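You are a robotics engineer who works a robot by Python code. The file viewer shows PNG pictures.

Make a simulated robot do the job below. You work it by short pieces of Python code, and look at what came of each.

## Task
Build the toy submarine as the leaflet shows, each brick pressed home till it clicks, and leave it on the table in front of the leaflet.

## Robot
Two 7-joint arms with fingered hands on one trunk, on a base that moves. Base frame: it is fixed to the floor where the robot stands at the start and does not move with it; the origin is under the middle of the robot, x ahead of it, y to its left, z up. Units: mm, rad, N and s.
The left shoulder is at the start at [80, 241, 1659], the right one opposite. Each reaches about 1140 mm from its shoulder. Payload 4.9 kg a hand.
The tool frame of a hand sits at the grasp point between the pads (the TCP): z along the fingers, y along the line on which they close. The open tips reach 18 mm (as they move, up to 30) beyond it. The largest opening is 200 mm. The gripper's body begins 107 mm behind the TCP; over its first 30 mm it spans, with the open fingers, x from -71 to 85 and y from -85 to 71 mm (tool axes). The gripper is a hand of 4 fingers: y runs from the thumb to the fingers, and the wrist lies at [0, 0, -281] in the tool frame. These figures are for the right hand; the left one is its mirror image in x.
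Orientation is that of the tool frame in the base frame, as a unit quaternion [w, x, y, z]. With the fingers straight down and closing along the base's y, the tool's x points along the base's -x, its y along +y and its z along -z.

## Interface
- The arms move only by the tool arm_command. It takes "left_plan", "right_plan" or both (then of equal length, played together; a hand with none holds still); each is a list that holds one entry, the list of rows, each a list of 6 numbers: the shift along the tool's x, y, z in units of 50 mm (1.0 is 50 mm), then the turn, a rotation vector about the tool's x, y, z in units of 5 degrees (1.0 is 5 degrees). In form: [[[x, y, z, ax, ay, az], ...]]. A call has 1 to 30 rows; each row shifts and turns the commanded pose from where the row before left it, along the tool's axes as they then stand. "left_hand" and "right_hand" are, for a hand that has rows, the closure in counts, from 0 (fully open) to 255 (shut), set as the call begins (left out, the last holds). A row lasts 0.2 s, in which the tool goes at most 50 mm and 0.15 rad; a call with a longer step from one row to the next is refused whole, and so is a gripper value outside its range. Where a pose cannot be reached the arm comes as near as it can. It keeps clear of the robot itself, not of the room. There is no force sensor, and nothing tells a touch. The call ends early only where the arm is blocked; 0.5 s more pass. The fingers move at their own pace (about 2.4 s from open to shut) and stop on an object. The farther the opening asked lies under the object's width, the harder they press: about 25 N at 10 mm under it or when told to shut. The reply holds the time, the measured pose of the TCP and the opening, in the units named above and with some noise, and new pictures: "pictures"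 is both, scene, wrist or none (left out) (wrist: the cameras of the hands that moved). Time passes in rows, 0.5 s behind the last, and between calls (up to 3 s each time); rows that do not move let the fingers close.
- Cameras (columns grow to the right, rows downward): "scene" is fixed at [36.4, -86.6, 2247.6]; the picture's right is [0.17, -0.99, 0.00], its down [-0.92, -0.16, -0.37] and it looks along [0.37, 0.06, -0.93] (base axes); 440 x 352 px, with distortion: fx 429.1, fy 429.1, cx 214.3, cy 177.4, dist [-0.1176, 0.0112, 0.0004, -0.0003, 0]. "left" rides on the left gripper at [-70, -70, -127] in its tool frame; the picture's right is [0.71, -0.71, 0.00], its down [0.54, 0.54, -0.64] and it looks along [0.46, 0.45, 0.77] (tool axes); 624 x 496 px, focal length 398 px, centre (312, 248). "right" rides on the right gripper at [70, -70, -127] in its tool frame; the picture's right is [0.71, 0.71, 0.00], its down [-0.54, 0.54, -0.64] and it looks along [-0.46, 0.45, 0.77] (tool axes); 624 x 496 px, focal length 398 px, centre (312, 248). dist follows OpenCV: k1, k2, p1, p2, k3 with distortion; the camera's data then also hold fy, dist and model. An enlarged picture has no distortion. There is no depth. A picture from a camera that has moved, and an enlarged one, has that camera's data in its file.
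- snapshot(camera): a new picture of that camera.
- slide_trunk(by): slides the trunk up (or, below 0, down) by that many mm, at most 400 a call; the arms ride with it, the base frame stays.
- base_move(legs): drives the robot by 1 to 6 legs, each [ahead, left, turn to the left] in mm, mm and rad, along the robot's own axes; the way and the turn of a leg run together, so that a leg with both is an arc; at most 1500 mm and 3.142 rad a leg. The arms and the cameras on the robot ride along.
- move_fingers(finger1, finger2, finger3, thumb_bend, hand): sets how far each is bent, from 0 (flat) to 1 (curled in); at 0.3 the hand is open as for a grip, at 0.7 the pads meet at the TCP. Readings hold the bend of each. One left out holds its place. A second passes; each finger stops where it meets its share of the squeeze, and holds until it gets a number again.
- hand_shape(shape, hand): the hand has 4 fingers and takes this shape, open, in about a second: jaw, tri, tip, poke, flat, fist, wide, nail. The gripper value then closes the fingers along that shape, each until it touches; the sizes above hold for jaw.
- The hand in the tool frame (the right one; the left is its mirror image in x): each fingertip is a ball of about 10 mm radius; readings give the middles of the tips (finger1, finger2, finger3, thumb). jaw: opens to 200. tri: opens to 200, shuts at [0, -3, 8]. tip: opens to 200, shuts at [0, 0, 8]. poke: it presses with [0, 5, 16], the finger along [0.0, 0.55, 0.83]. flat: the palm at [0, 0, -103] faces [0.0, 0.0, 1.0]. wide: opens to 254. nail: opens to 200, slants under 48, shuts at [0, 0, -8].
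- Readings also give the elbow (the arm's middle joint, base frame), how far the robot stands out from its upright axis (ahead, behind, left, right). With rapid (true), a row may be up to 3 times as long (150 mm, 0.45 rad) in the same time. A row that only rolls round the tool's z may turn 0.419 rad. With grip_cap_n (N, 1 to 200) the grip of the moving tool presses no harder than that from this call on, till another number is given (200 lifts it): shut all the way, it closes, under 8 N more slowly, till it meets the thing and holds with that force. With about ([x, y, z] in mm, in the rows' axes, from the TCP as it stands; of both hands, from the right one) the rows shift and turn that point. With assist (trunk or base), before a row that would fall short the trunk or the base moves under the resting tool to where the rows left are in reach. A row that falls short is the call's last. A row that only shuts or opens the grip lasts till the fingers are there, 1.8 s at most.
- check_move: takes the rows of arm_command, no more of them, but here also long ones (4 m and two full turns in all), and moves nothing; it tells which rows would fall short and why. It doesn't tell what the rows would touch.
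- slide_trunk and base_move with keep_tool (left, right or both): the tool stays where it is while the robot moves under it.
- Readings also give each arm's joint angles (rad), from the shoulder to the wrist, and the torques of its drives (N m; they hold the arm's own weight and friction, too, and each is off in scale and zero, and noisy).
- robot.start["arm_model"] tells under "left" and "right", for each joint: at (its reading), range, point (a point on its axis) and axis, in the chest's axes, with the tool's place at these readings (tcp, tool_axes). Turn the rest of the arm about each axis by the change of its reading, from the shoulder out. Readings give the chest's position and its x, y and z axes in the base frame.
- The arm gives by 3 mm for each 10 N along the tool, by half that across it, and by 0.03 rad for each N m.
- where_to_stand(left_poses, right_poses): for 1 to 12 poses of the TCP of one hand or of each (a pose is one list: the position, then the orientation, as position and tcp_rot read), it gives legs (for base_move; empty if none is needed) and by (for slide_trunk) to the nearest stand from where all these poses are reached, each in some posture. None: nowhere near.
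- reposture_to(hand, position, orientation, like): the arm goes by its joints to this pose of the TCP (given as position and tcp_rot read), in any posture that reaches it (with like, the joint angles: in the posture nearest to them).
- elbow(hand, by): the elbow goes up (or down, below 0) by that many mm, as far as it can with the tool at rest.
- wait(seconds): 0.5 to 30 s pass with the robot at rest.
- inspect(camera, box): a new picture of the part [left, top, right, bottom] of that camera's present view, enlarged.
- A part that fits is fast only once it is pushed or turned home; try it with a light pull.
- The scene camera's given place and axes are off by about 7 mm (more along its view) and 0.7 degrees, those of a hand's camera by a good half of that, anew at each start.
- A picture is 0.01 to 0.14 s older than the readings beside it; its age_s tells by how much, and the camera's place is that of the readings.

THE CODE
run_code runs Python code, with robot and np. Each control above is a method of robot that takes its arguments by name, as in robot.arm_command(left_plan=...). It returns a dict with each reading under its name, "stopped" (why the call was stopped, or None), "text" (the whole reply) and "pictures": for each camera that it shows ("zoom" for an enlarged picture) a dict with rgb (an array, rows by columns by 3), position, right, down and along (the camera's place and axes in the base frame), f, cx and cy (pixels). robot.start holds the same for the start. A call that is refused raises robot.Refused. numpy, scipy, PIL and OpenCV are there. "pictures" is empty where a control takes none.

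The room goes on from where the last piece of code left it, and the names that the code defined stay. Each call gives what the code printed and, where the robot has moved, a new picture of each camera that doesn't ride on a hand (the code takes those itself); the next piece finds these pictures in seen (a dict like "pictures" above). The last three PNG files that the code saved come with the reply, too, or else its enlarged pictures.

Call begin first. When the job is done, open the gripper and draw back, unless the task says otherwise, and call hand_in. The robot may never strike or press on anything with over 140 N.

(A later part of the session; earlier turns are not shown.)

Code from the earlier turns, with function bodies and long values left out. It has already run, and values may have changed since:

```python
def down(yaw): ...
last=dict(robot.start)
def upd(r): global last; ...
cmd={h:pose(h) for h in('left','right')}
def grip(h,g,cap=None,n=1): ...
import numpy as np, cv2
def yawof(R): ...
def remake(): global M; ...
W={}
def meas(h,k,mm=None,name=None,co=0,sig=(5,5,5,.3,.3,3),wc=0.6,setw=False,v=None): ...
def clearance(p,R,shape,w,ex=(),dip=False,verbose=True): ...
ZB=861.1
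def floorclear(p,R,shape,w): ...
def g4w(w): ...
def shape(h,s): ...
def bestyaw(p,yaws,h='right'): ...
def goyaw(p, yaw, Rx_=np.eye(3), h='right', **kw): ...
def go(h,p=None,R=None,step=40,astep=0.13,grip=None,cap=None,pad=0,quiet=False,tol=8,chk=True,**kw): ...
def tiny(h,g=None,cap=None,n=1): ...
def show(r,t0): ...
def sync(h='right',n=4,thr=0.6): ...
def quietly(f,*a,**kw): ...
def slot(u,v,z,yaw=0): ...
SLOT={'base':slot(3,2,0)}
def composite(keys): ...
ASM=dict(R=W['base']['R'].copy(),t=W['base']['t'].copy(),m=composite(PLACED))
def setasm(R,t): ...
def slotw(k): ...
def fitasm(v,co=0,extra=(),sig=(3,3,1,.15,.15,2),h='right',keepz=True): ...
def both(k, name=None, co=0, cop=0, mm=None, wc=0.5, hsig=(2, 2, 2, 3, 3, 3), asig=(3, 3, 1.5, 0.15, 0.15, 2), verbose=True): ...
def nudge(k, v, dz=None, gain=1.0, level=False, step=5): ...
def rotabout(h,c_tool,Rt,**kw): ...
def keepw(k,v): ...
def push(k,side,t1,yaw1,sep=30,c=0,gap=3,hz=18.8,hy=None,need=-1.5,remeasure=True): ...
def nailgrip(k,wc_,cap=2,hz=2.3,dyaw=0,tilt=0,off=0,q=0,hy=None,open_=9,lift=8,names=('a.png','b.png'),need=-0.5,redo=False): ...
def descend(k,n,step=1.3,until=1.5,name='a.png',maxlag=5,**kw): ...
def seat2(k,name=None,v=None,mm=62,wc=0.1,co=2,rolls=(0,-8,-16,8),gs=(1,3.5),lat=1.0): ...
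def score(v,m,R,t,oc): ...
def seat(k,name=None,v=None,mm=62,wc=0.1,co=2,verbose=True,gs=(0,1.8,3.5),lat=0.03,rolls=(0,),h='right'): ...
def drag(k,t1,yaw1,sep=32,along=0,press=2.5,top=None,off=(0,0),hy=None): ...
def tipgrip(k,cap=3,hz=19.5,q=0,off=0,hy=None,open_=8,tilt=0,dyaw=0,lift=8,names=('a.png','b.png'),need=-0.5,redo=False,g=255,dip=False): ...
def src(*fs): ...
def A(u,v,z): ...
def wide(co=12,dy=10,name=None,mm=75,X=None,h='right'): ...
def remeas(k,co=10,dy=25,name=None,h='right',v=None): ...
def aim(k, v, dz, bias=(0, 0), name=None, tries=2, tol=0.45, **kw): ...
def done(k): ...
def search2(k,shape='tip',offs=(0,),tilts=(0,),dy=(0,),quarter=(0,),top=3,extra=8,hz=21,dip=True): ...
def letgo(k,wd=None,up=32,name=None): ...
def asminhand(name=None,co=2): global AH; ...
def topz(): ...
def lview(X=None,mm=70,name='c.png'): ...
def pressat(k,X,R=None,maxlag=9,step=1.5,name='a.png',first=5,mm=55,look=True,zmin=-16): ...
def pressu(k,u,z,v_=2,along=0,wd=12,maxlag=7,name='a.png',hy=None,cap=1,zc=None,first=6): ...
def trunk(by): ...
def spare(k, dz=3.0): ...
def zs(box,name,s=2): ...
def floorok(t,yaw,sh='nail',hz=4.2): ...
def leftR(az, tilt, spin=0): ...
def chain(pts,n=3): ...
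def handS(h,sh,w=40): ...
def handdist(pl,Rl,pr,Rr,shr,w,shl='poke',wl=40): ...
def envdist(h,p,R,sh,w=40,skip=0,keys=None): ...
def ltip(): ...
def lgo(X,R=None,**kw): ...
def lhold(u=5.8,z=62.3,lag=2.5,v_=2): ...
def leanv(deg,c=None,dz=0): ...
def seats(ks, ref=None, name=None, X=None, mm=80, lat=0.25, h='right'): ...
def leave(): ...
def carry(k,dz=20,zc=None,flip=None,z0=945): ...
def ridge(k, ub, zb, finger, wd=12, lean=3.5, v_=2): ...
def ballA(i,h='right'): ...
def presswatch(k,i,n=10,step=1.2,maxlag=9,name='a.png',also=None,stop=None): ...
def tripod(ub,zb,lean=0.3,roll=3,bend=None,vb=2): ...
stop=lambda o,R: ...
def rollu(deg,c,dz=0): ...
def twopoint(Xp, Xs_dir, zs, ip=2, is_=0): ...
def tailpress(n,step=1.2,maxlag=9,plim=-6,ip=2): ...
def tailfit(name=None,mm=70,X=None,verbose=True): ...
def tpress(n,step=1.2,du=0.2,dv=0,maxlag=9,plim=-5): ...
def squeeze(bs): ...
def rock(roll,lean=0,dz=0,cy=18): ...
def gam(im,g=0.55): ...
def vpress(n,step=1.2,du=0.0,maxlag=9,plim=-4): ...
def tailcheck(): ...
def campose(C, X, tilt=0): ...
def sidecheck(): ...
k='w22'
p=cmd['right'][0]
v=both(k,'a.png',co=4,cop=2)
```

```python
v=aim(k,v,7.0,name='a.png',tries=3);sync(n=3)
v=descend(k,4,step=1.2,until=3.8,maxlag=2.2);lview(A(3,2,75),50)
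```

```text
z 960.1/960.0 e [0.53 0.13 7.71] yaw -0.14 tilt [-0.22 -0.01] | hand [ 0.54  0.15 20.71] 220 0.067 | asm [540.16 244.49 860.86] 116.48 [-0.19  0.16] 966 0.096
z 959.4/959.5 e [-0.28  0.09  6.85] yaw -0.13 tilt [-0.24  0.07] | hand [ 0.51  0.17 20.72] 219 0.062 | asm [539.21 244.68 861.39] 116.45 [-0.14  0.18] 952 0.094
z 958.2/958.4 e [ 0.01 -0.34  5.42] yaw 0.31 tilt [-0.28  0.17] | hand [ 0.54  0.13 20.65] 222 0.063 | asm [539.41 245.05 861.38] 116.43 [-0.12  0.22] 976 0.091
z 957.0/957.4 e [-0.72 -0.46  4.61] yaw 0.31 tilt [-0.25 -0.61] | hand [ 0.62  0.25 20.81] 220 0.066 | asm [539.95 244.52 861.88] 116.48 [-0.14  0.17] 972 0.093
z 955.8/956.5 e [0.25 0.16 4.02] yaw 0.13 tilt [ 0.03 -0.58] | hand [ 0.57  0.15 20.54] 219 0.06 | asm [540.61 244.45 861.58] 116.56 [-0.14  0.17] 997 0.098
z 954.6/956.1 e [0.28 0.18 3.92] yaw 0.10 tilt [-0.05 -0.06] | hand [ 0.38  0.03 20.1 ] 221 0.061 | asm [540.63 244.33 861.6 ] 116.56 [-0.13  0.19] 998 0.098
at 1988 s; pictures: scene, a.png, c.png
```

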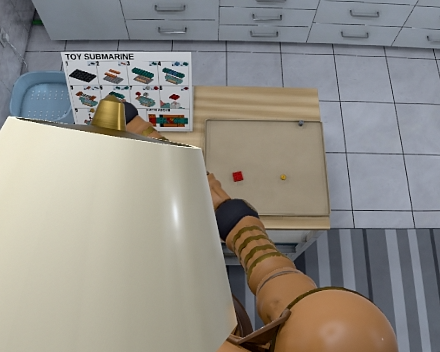

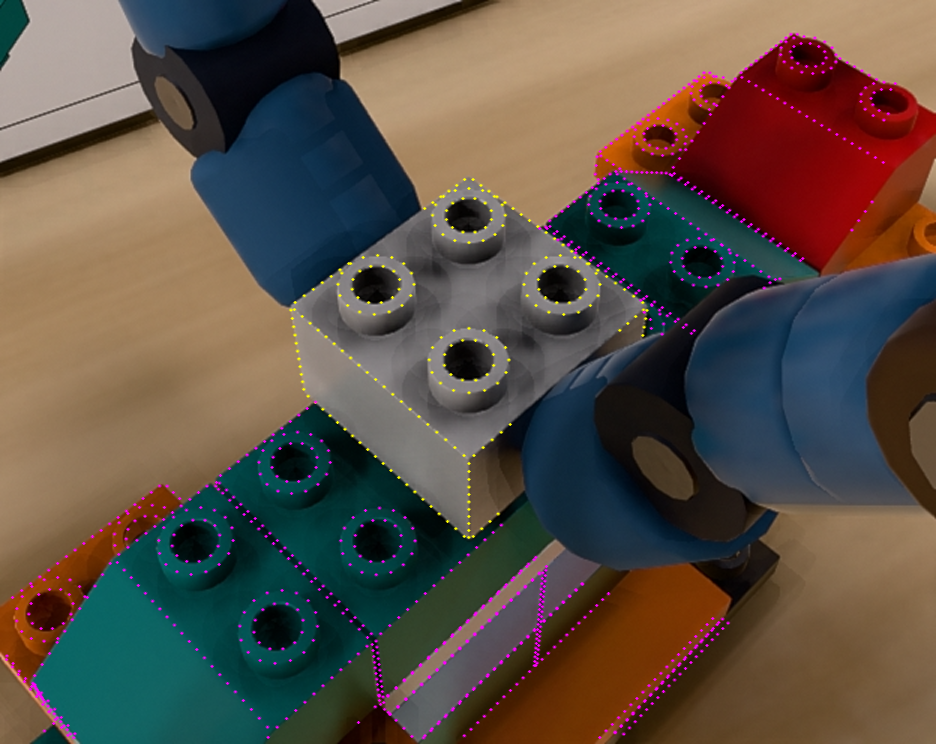

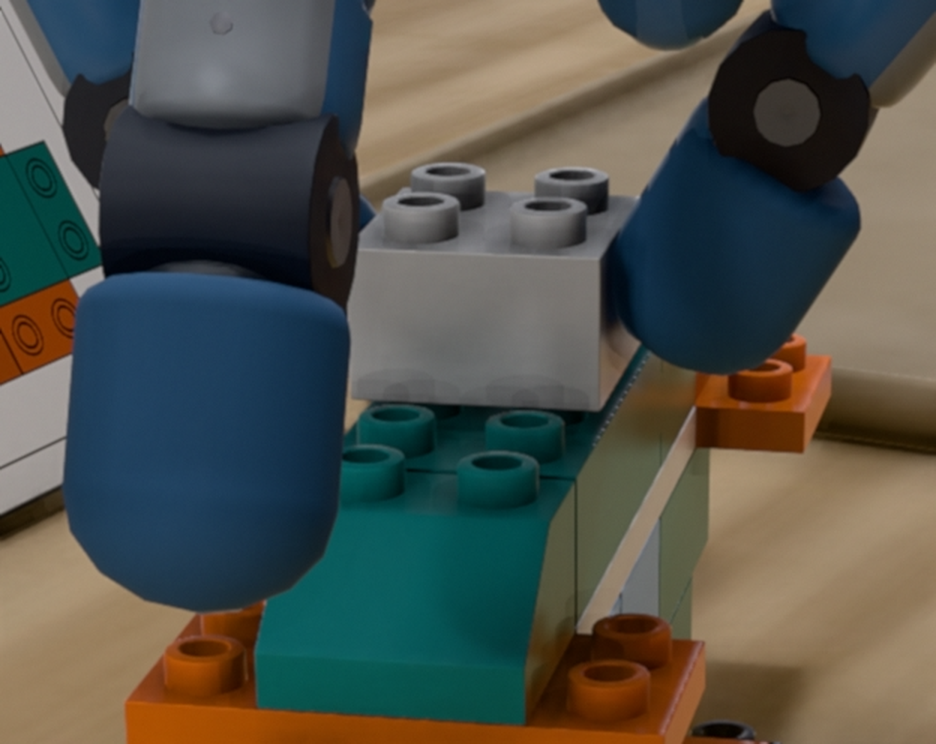

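```python
v=descend(k,1,step=1.2,until=3.0,maxlag=3)
v=letgo(k,up=34,name='b.png')
assert v['e'][2]<4.6 and abs(v['e'][:2]).max()<0.8 and abs(v['tl']).max()<3
pressu(k,3,89.6+3.2,along=45,wd=7,first=7,maxlag=10,zc=ZB+89.6+18+20)
done(k);wide(co=8,dy=6,X=A(3,2,55));seat(k,'b.png');lview(A(3,2,75),60)
```

```text
z 953.4/956.4 e [0.25 0.15 3.71] yaw 0.13 tilt [-0.04 -0.13] | hand [ 0.43 -0.04 19.57] 223 0.061 | asm [540.01 244.14 861.51] 116.58 [-0.13  0.17] 992 0.1
  t 1991.6 w 43.6 f2 (31.9 8.6) th (-32.3 8.8) f1 (147 -12) z 956.2
w22 z 989.4/988.5 e [0.31 0.27 4.03] yaw 0.02 tilt [-0.15  0.08] 230 0.063 sc 0.93 | asm [541.06 243.76 860.91] 116.55 [-0.19  0.17] 1136 0.097
w 7.4
press 5.5/6.7 4.0/5.8 2.5/4.7 1.0/4.5 -0.5/3.2 -2.0/2.8 -3.5/2.4 -5.0/1.0 -6.5/1.3 -8.0/-0.3 -9.5/-0.4 -11.0/-0.4 torques 20.0 3.54
  t 2005.4 w 7.2 f2 (10.2 7.2) th (-9.7 6.2) f1 (145 -11) z 971.5
  t 2006.1 w 6.3 f2 (13.2 8.1) th (-13.5 7.8) f1 (145 -12) z 995.5
asm [539.6  244.36 860.98] 116.70 [-0.1   0.13] 1089 0.134 sc 0.96
w22 z 993.9/995.6 e [0.01 0.   0.45] yaw 0.04 tilt [0.53 1.07] 235 0.096 sc 0.95 | asm [539.55 244.62 861.79] 116.65 [-0.02  0.09] 813 0.105
at 2008 s; pictures: scene, a.png, b.png, c.png
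```

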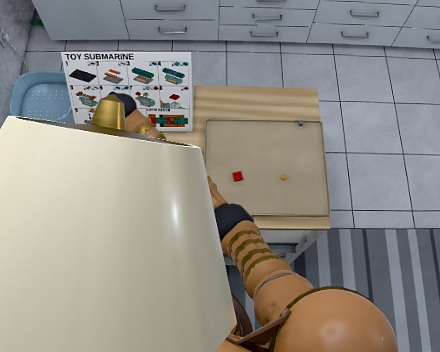

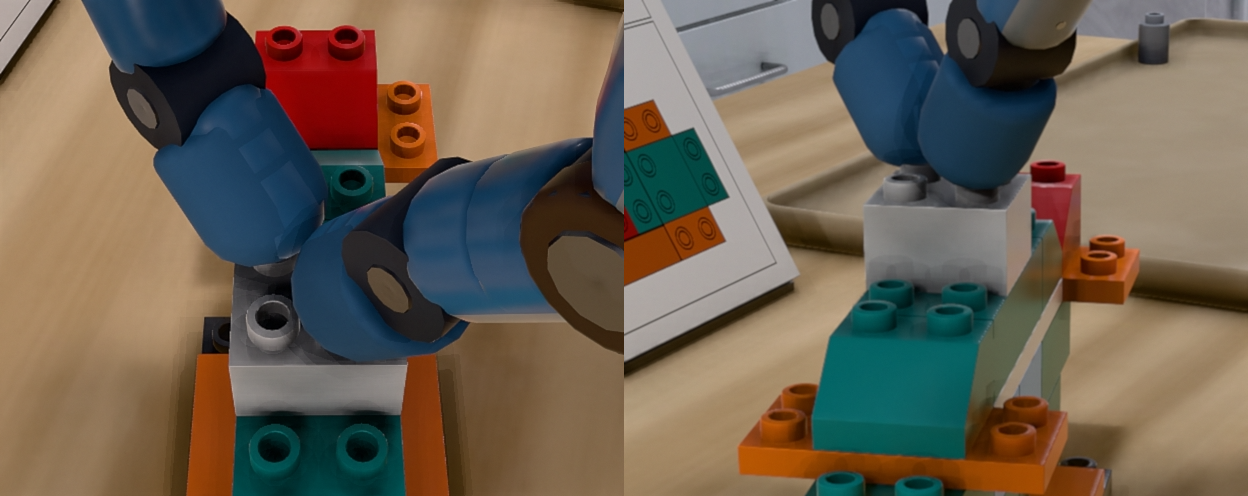

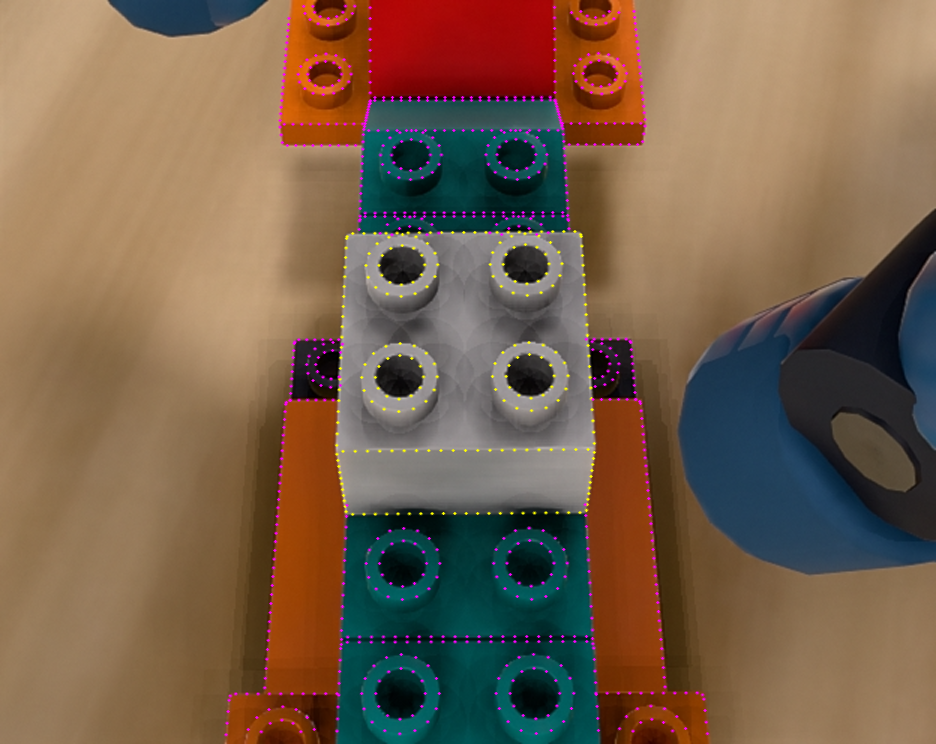

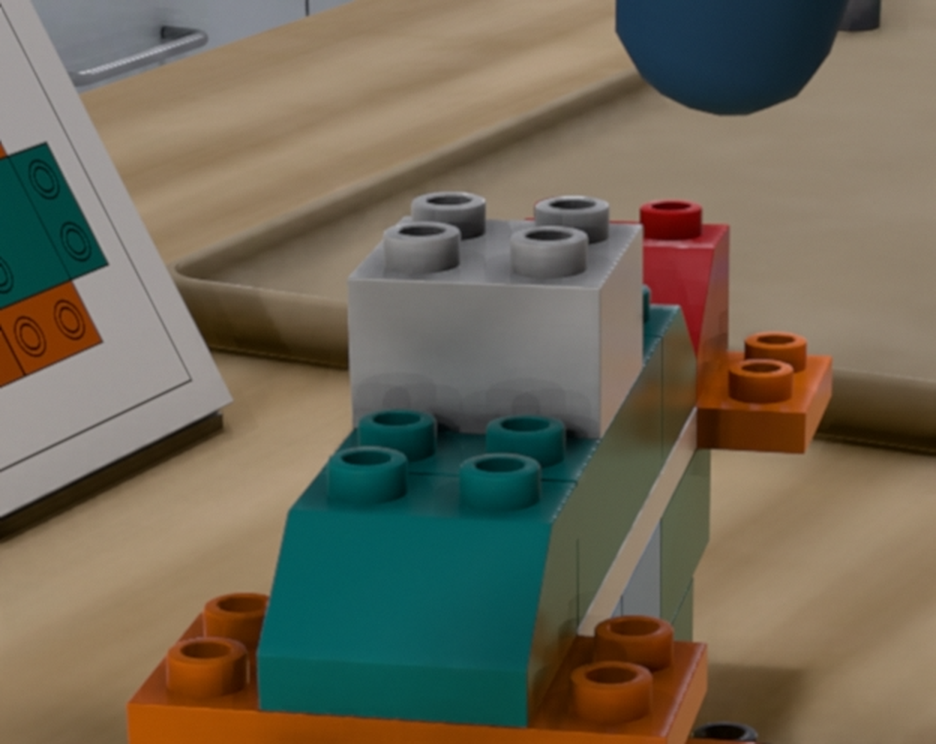

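```python
ay=yawof(ASM['R']);print(envdist('right',A(3,2,111),down(ay-135),'tip',7),envdist('right',A(3,2,130),down(ay-135),'tip',70))
pressu(k,2.95,89.6+3.2,v_=2.03,along=-45,wd=7,first=4,maxlag=10,zc=ZB+89.6+18+24)
wide(co=8,dy=6,X=A(3,2,55));seat(k,'b.png');lview(A(3,2,75),60)
```

```text
[('w22', 0.0), ('t24b', 19.2), ('slA', 25.8)] [('w22', 27.7), ('slA', 41.2), ('slB', 41.2)]
w 6.6
press 2.5/3.3 1.0/3.0 -0.5/2.1 -2.0/2.0 -3.5/2.5 -5.0/2.2 -6.5/0.5 -8.0/-0.2 -9.5/-0.5 -11.0/-1.7 -12.5/-1.9 torques 16.06 1.47
  t 2020.4 w 8.9 f2 (10.4 5.9) th (-10.1 4.7) f1 (142 -10) z 970.0
  t 2021.1 w 8.5 f2 (12.7 8.2) th (-14.5 7.7) f1 (145 -14) z 993.3
asm [539.84 243.92 861.81] 116.70 [-0.11  0.33] 1825 0.105 sc 0.96
w22 z 993.9/993.2 e [-0.   -0.01  0.25] yaw 0.07 tilt [0.75 0.32] 232 0.123 sc 0.94 | asm [538.96 244.24 861.38] 116.66 [-0.09  0.38] 1228 0.092
at 2023 s; pictures: scene, a.png, b.png, c.png
```

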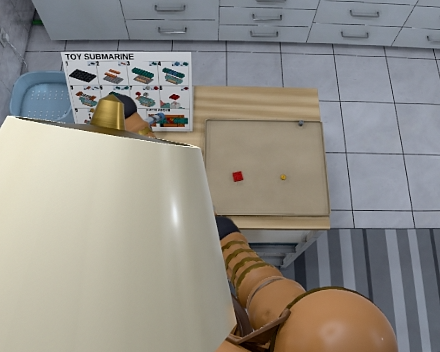

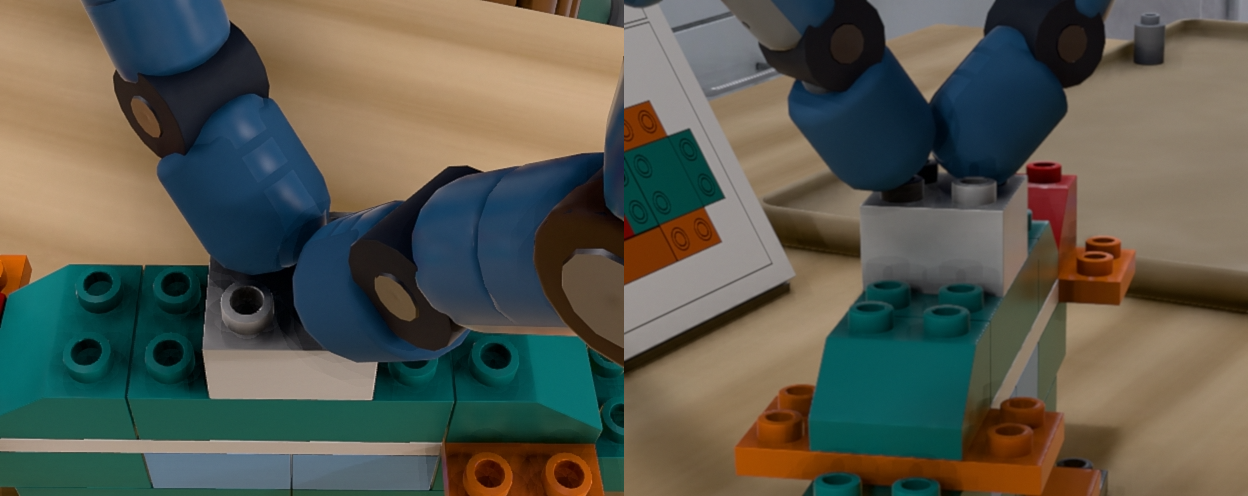

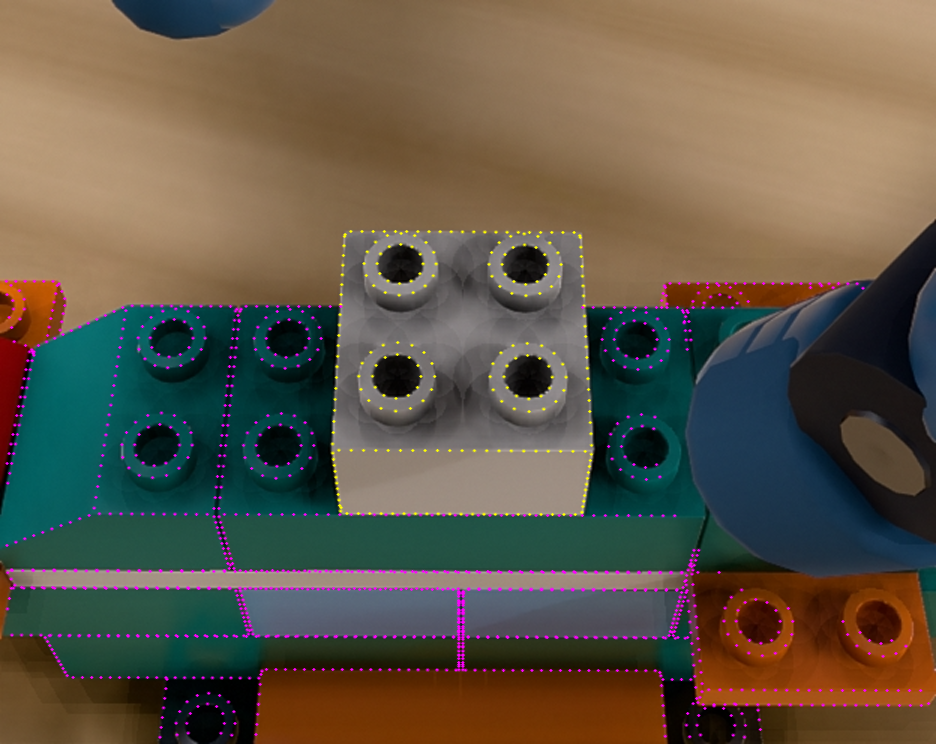

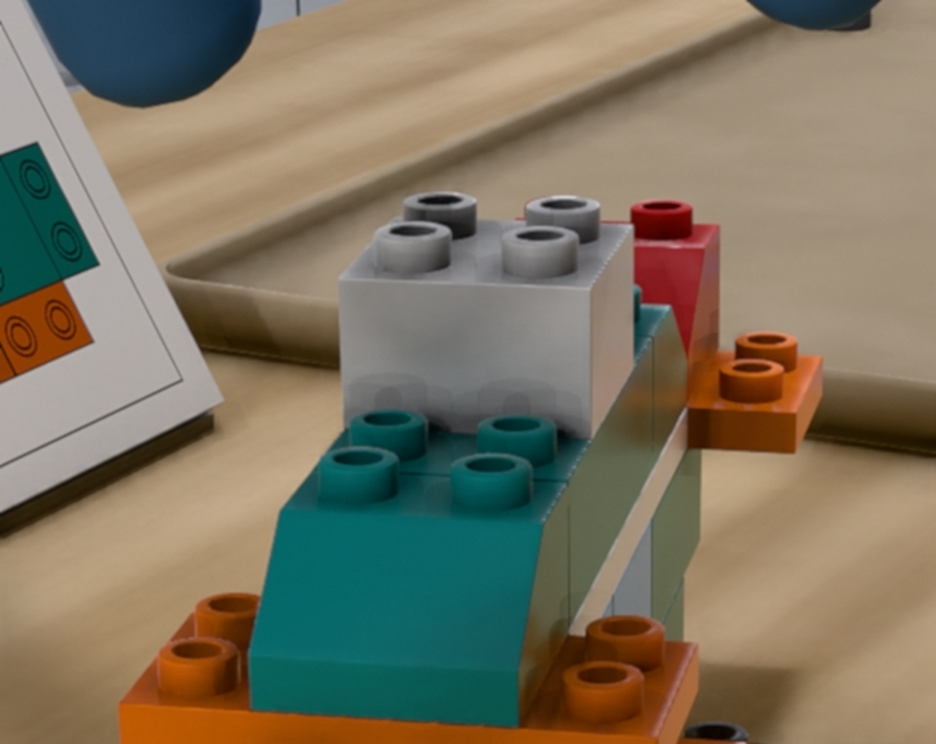

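```python
leave();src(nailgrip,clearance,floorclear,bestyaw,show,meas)
k='redpl';print(W[k]['t'],yawof(W[k]['R']));search2(k,'nail',quarter=(0,90),hz=4.2)
for q in('grayA','grayB','yel'):print(q,W[q]['t'],W[q]['ty'],{a:b for a,b in M[W[q]['ty']].items() if np.isscalar(b)})
```

```text
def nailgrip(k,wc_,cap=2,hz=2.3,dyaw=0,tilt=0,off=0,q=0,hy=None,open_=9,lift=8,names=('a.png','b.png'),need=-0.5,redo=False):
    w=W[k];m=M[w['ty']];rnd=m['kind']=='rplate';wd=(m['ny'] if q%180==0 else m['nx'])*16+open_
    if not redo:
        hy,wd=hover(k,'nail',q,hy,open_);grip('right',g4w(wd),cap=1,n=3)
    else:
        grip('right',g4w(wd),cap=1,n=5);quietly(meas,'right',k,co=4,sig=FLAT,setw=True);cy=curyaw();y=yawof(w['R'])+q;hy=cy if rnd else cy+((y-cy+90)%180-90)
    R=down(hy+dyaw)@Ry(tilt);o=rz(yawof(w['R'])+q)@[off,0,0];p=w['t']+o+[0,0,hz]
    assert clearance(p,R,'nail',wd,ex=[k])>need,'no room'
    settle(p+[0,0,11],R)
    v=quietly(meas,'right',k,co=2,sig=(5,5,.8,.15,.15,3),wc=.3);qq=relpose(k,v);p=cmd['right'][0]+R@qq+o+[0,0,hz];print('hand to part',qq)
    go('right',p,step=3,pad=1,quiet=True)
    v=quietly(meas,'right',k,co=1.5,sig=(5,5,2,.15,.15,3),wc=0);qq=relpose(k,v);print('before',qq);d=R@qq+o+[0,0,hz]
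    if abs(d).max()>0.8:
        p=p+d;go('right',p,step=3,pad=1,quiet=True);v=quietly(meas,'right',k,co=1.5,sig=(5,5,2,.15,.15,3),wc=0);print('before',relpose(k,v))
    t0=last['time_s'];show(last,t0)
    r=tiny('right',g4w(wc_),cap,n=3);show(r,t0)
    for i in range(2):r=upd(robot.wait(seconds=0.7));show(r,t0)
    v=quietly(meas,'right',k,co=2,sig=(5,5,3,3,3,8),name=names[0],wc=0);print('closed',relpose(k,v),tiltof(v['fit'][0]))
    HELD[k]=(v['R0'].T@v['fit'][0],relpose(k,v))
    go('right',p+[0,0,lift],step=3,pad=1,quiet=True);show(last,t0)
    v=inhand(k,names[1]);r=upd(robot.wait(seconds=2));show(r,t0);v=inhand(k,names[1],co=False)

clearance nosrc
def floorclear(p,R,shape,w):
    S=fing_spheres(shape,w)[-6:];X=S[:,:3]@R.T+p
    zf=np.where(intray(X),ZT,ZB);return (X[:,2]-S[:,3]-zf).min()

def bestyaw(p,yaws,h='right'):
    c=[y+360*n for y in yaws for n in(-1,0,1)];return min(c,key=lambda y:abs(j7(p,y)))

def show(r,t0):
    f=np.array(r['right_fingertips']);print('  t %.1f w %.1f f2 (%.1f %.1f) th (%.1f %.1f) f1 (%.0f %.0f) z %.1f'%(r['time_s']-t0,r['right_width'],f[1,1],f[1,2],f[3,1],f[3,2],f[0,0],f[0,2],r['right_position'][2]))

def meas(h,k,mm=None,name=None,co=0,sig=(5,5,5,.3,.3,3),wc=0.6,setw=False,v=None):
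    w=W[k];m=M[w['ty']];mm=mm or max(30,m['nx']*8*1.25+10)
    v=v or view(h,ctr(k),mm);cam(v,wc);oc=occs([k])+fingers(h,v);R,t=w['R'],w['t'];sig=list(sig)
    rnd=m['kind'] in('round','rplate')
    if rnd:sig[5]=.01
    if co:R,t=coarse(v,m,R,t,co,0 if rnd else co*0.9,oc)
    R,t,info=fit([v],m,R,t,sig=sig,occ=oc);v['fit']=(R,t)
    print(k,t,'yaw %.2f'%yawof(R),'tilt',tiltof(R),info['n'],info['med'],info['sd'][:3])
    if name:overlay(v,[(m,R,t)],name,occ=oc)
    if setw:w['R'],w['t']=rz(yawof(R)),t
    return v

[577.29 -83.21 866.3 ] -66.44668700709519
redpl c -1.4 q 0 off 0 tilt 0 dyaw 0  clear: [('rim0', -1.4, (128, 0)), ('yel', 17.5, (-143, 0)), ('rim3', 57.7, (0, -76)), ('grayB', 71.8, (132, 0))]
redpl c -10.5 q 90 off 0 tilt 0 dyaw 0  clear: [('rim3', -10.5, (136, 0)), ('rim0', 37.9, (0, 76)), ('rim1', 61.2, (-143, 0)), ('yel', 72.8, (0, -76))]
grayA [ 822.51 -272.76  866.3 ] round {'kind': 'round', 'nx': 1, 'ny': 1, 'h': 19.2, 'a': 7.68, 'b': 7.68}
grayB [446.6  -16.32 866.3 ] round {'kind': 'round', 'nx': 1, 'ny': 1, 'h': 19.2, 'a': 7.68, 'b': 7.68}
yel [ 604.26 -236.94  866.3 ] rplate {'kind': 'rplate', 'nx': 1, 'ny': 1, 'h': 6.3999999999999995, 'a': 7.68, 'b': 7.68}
at 2027 s; pictures: scene
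```

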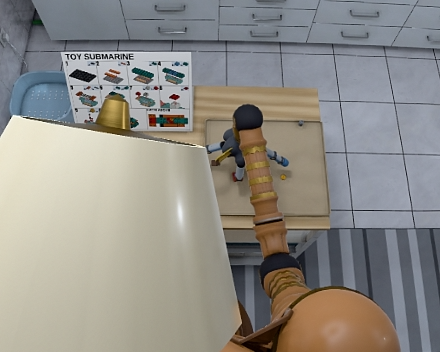

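```python
r=search2(k,'nail',quarter=(0,90),hz=4.2,dip=False,tilts=(0,))
if r[1]>2:nailgrip(k,21,cap=3,hz=4.2,open_=8,need=2,q=r[2])
```

```text
redpl c 11.2 q 0 off 0 tilt 0 dyaw 0  clear: [('rim0', 14.8, (132, 0)), ('yel', 17.5, (-143, 0)), ('rim3', 57.7, (0, -76)), ('grayB', 71.8, (132, 0))]
redpl c -0.5 q 90 off 0 tilt 0 dyaw 0  clear: [('rim3', -0.5, (143, 0)), ('rim0', 37.9, (0, 76)), ('rim1', 61.2, (-143, 0)), ('yel', 72.8, (0, -76))]
redpl [576.86 -84.26 866.83] yaw -66.56 tilt [-0.01 -0.02] 241 0.051 [0.11 0.06 0.23]
  clear: [('rim0', 14.3, (132, 0)), ('yel', 16.4, (-143, 0)), ('rim3', 57.2, (0, -76)), ('grayB', 71.1, (132, 0))]
hand to part [ 0.38  0.6  15.33]
before [0.09 0.06 3.77]
  t 0.0 w 40.5 f2 (30.4 -8.0) th (-28.6 -8.0) f1 (146 -13) z 871.8
  t 2.1 w 25.2 f2 (22.3 -8.0) th (-22.3 -7.4) f1 (133 -3) z 872.1
  t 2.8 w 25.2 f2 (22.3 -8.0) th (-22.3 -7.4) f1 (132 -2) z 872.1
  t 3.5 w 25.2 f2 (22.3 -8.0) th (-22.3 -7.4) f1 (132 -2) z 872.1
closed [-0.26 -0.24  3.88] [ 0.3  -0.68]
  t 4.5 w 25.2 f2 (22.3 -8.0) th (-22.3 -7.4) f1 (132 -2) z 876.4
in hand redpl [-0.31 -0.23  3.95] rel yaw -0.20 tilt(world) [ 0.35 -0.79] z 873.7 {'n': 163, 'med': 0.026, 'sd': array([0.32, 0.12, 0.37, 0.33, 0.38, 0.22])}
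  t 6.5 w 25.2 f2 (22.3 -8.0) th (-22.3 -7.4) f1 (132 -2) z 876.2
in hand redpl [-0.3  -0.23  3.94] rel yaw -0.20 tilt(world) [ 0.37 -0.79] z 873.7 {'n': 163, 'med': 0.025, 'sd': array([0.31, 0.11, 0.36, 0.32, 0.38, 0.21])}
at 2042 s; pictures: scene, a.png, b.png
```

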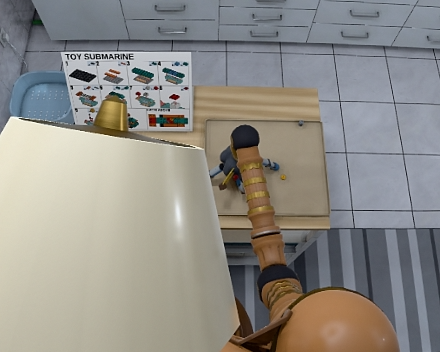

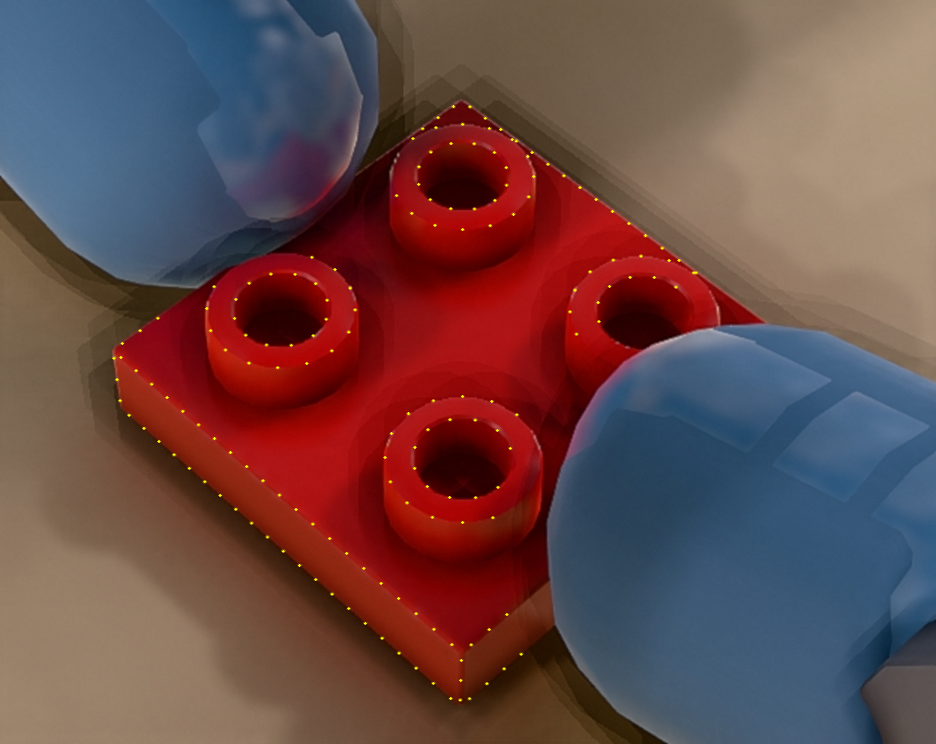

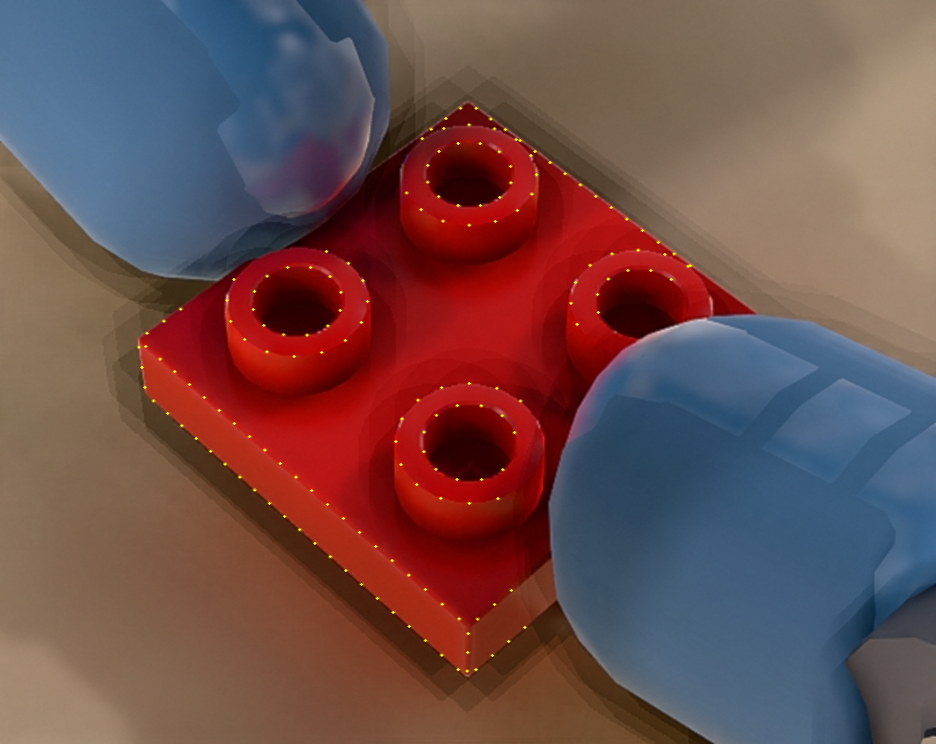

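```python
SLOT[k]=slot(3,2,89.6,0)
carry(k,15);spare(k)
v=both(k,'a.png',co=4,cop=2);v=aim(k,v,7.0,name='a.png',tries=3);lview(A(3,2,90),60)
```

```text
hy -63.1418735949004 [('w22', 6.5), ('t24b', 24.0), ('slA', 37.0)] [-0.466, 0.59, -0.552, 1.171, 0.316, -1.693, 0.506]
spare [(61.1, 'slA'), (33.6, 'slR')] [130.9, -0.3, -2.4] [-132.7, 0.8, -2.5]
z 969.6/969.7 e [ 1.55  0.97 14.2 ] yaw 0.27 tilt [-0.13 -0.12] | hand [-0.59  0.01  4.48] 161 0.031 | asm [540.11 243.26 861.41] 116.66 [-0.25  0.31] 1055 0.104
z 962.4/962.1 e [-0.3   0.2   7.05] yaw -0.27 tilt [-0.15 -0.17] | hand [-0.5  -0.14  4.31] 162 0.039 | asm [540.87 243.8  861.17] 116.68 [-0.28  0.27] 1073 0.103
at 2051 s; pictures: scene, a.png, c.png
```

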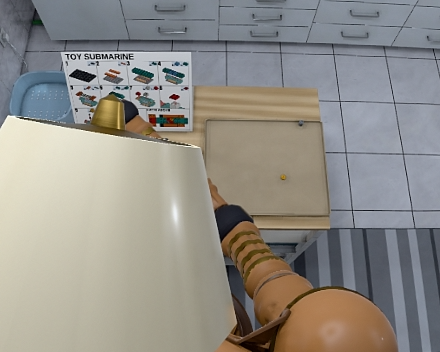

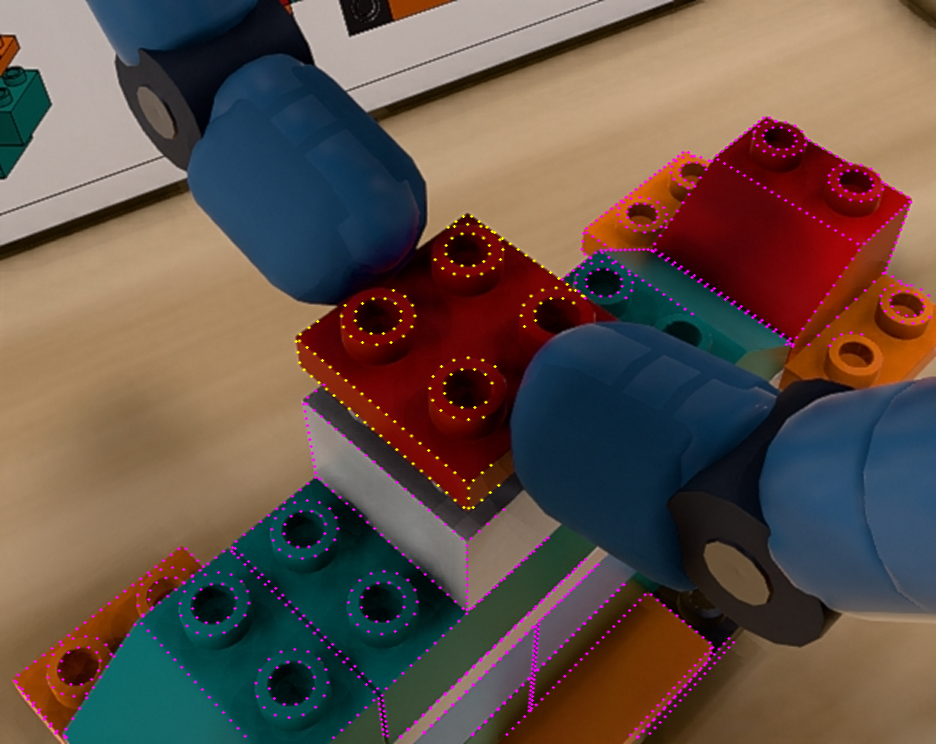

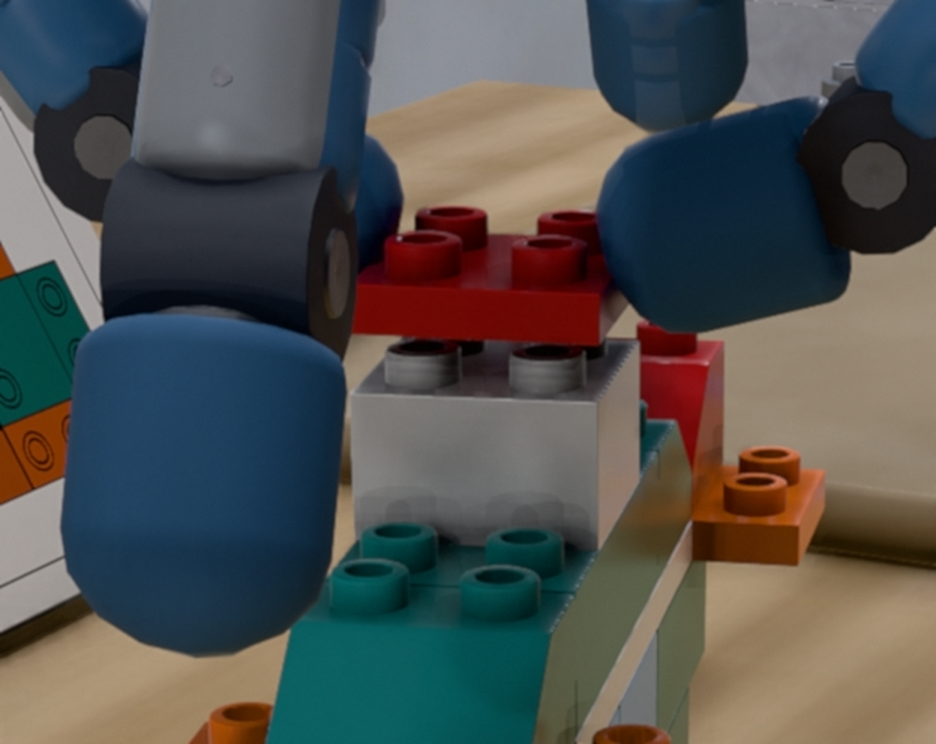

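```python
sync(n=3)
v=descend(k,4,step=1.2,until=3.7,maxlag=2.2);lview(A(3,2,90),50)
```

```text
z 961.2/962.6 e [0.27 0.34 6.02] yaw -0.32 tilt [-0.16 -0.29] | hand [-0.43 -0.19  4.24] 160 0.038 | asm [539.6  244.28 862.27] 116.66 [-0.24  0.31] 1095 0.102
z 960.0/959.6 e [-0.22  0.24  4.28] yaw -0.24 tilt [-0.12 -0.28] | hand [-0.41 -0.2   4.19] 162 0.039 | asm [540.61 244.1  861.45] 116.67 [-0.25  0.29] 1125 0.103
z 958.8/958.3 e [ 0.06 -0.1   3.6 ] yaw 0.17 tilt [0.04 0.01] | hand [-0.53 -0.16  4.19] 161 0.04 | asm [539.54 243.62 861.51] 116.24 [-0.24  0.23] 1114 0.102
at 2052 s; pictures: scene, a.png, c.png
```

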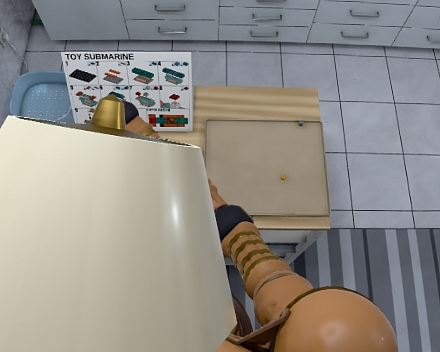

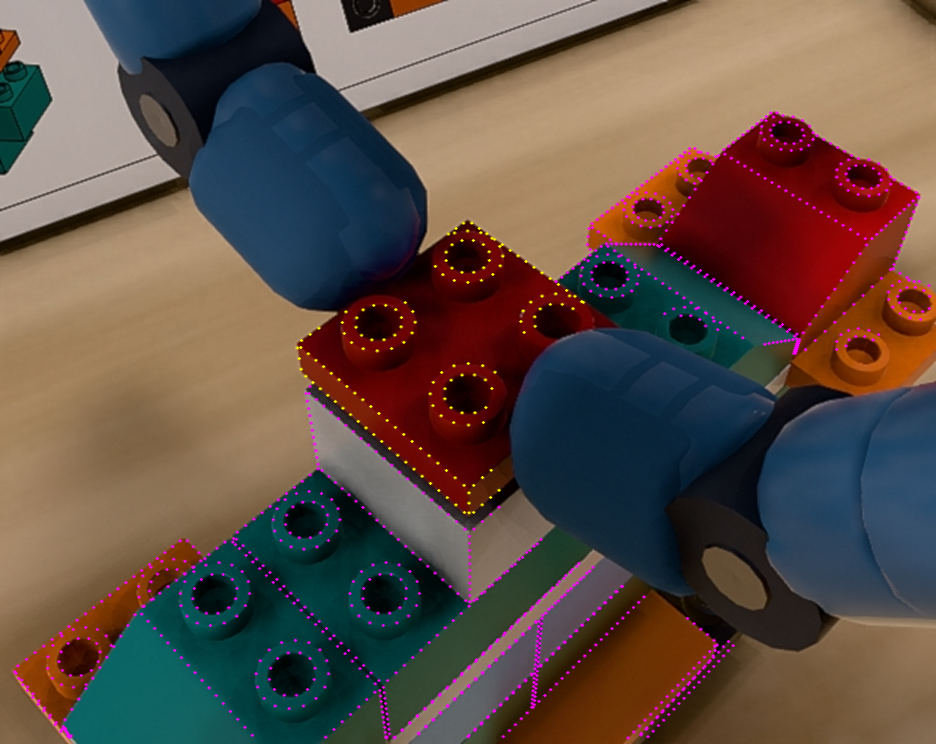

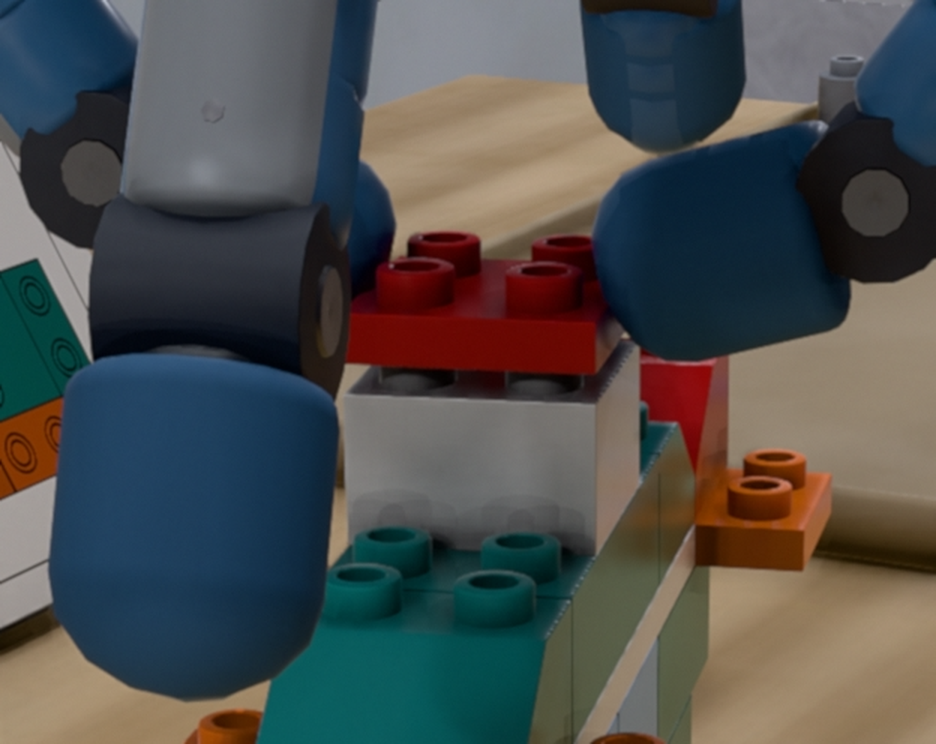

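```python
v=descend(k,1,step=0.6,until=3.0,maxlag=3)
v=letgo(k,wd=43,up=34,name='b.png');lview(A(3,2,90),50)
```

```text
z 958.2/958.1 e [ 0.06 -0.08  3.54] yaw 0.19 tilt [0.19 0.12] | hand [-0.6  -0.26  4.12] 168 0.046 | asm [539.55 243.6  861.34] 116.26 [-0.27  0.23] 1127 0.106
  t 2054.9 w 42.8 f2 (30.8 -7.5) th (-30.9 -7.6) f1 (147 -13) z 957.9
redpl z 992.2/993.0 e [ 0.09 -0.02  3.67] yaw 0.14 tilt [0.24 0.1 ] 204 0.027 sc 0.97 | asm [539.14 243.45 861.61] 116.19 [-0.26  0.34] 1228 0.094
at 2057 s; pictures: scene, a.png, b.png, c.png
```

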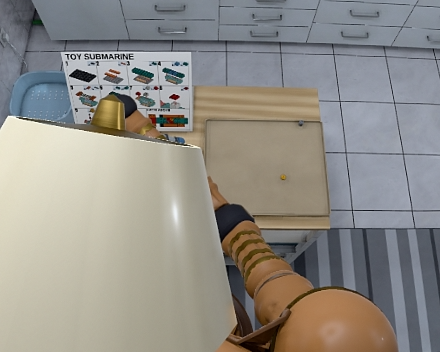

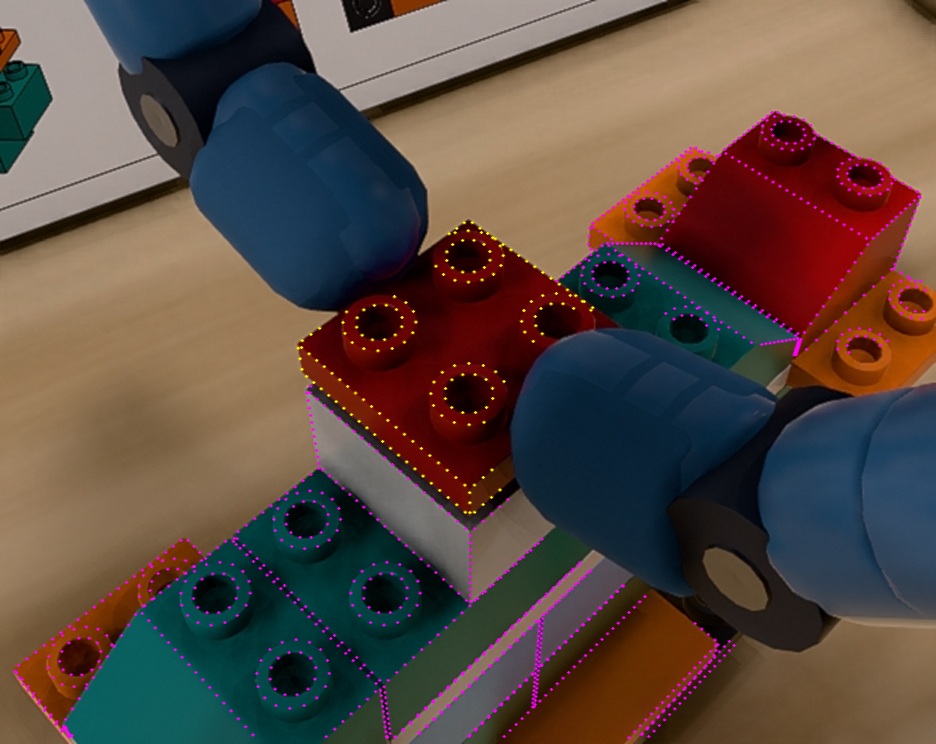

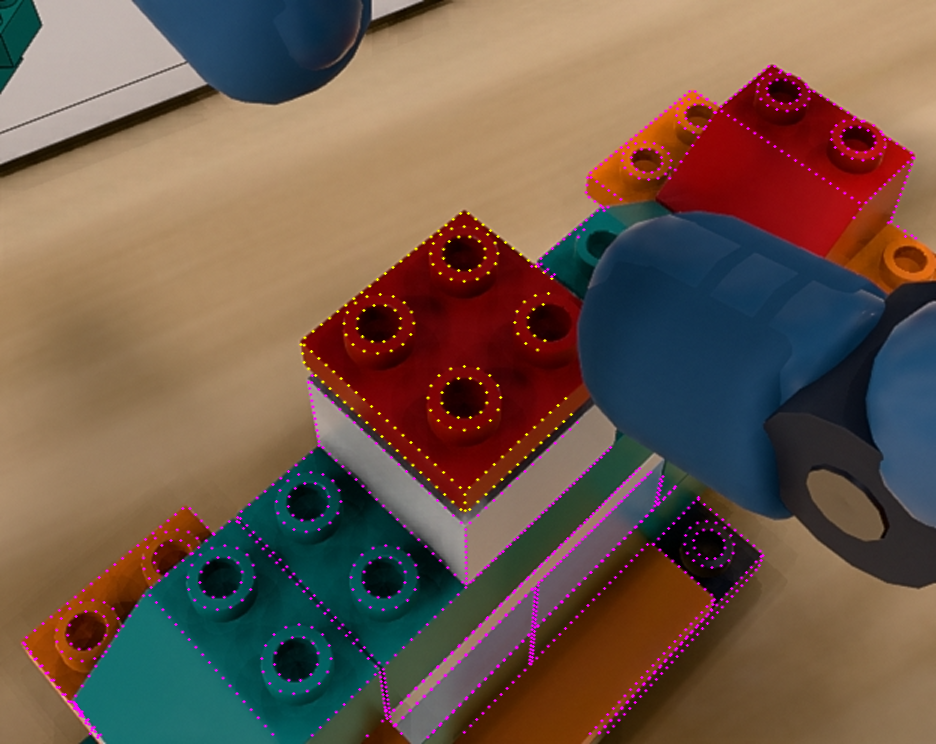

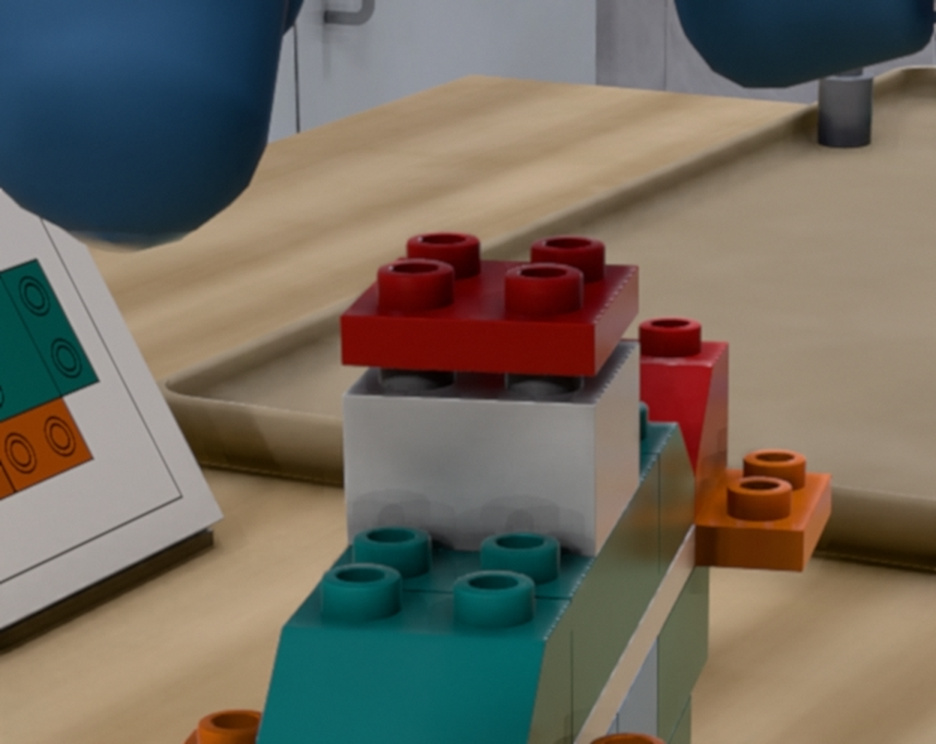

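```python
pressu(k,3,96+3.2,along=45,wd=7,first=7,maxlag=10,zc=ZB+144)
done(k);wide(co=8,dy=6,X=A(3,2,65));seats(['redpl','w22'],ref=['base','tileA','tileB','t24b','slA','slB','oplA','wpl'],name='b.png',X=A(3,2,75),mm=65);lview(A(3,2,85),60)
```

```text
w 10.8
press 5.5/6.7 4.0/4.0 2.5/4.0 1.0/3.1 -0.5/2.7 -2.0/1.7 -3.5/1.3 -5.0/0.1 -6.5/-0.0 -8.0/0.4 -9.5/0.1 -11.0/0.3 torques 18.69 3.48
  t 2072.9 w 6.6 f2 (12.4 7.4) th (-13.0 9.1) f1 (145 -11) z 978.6
  t 2073.6 w 6.1 f2 (23.5 12.8) th (-11.2 7.4) f1 (145 -11) z 1001.3
asm [540.22 244.04 861.27] 116.26 [-0.09  0.43] 1106 0.141 sc 0.98
ref [540.56 244.31 861.61] 116.28 [-0.09  0.22] 564 0.113
 redpl e [-0.36 -0.2  -0.51] yaw 0.11 tilt [0.39 0.47] 225 0.061 [0.25 0.32 0.35]
   w22 e [0.2  0.09 0.2 ] yaw -0.10 tilt [ 0.02 -0.67] 87 0.067 [0.61 0.4  0.44]
at 2075 s; pictures: scene, a.png, b.png, c.png
```

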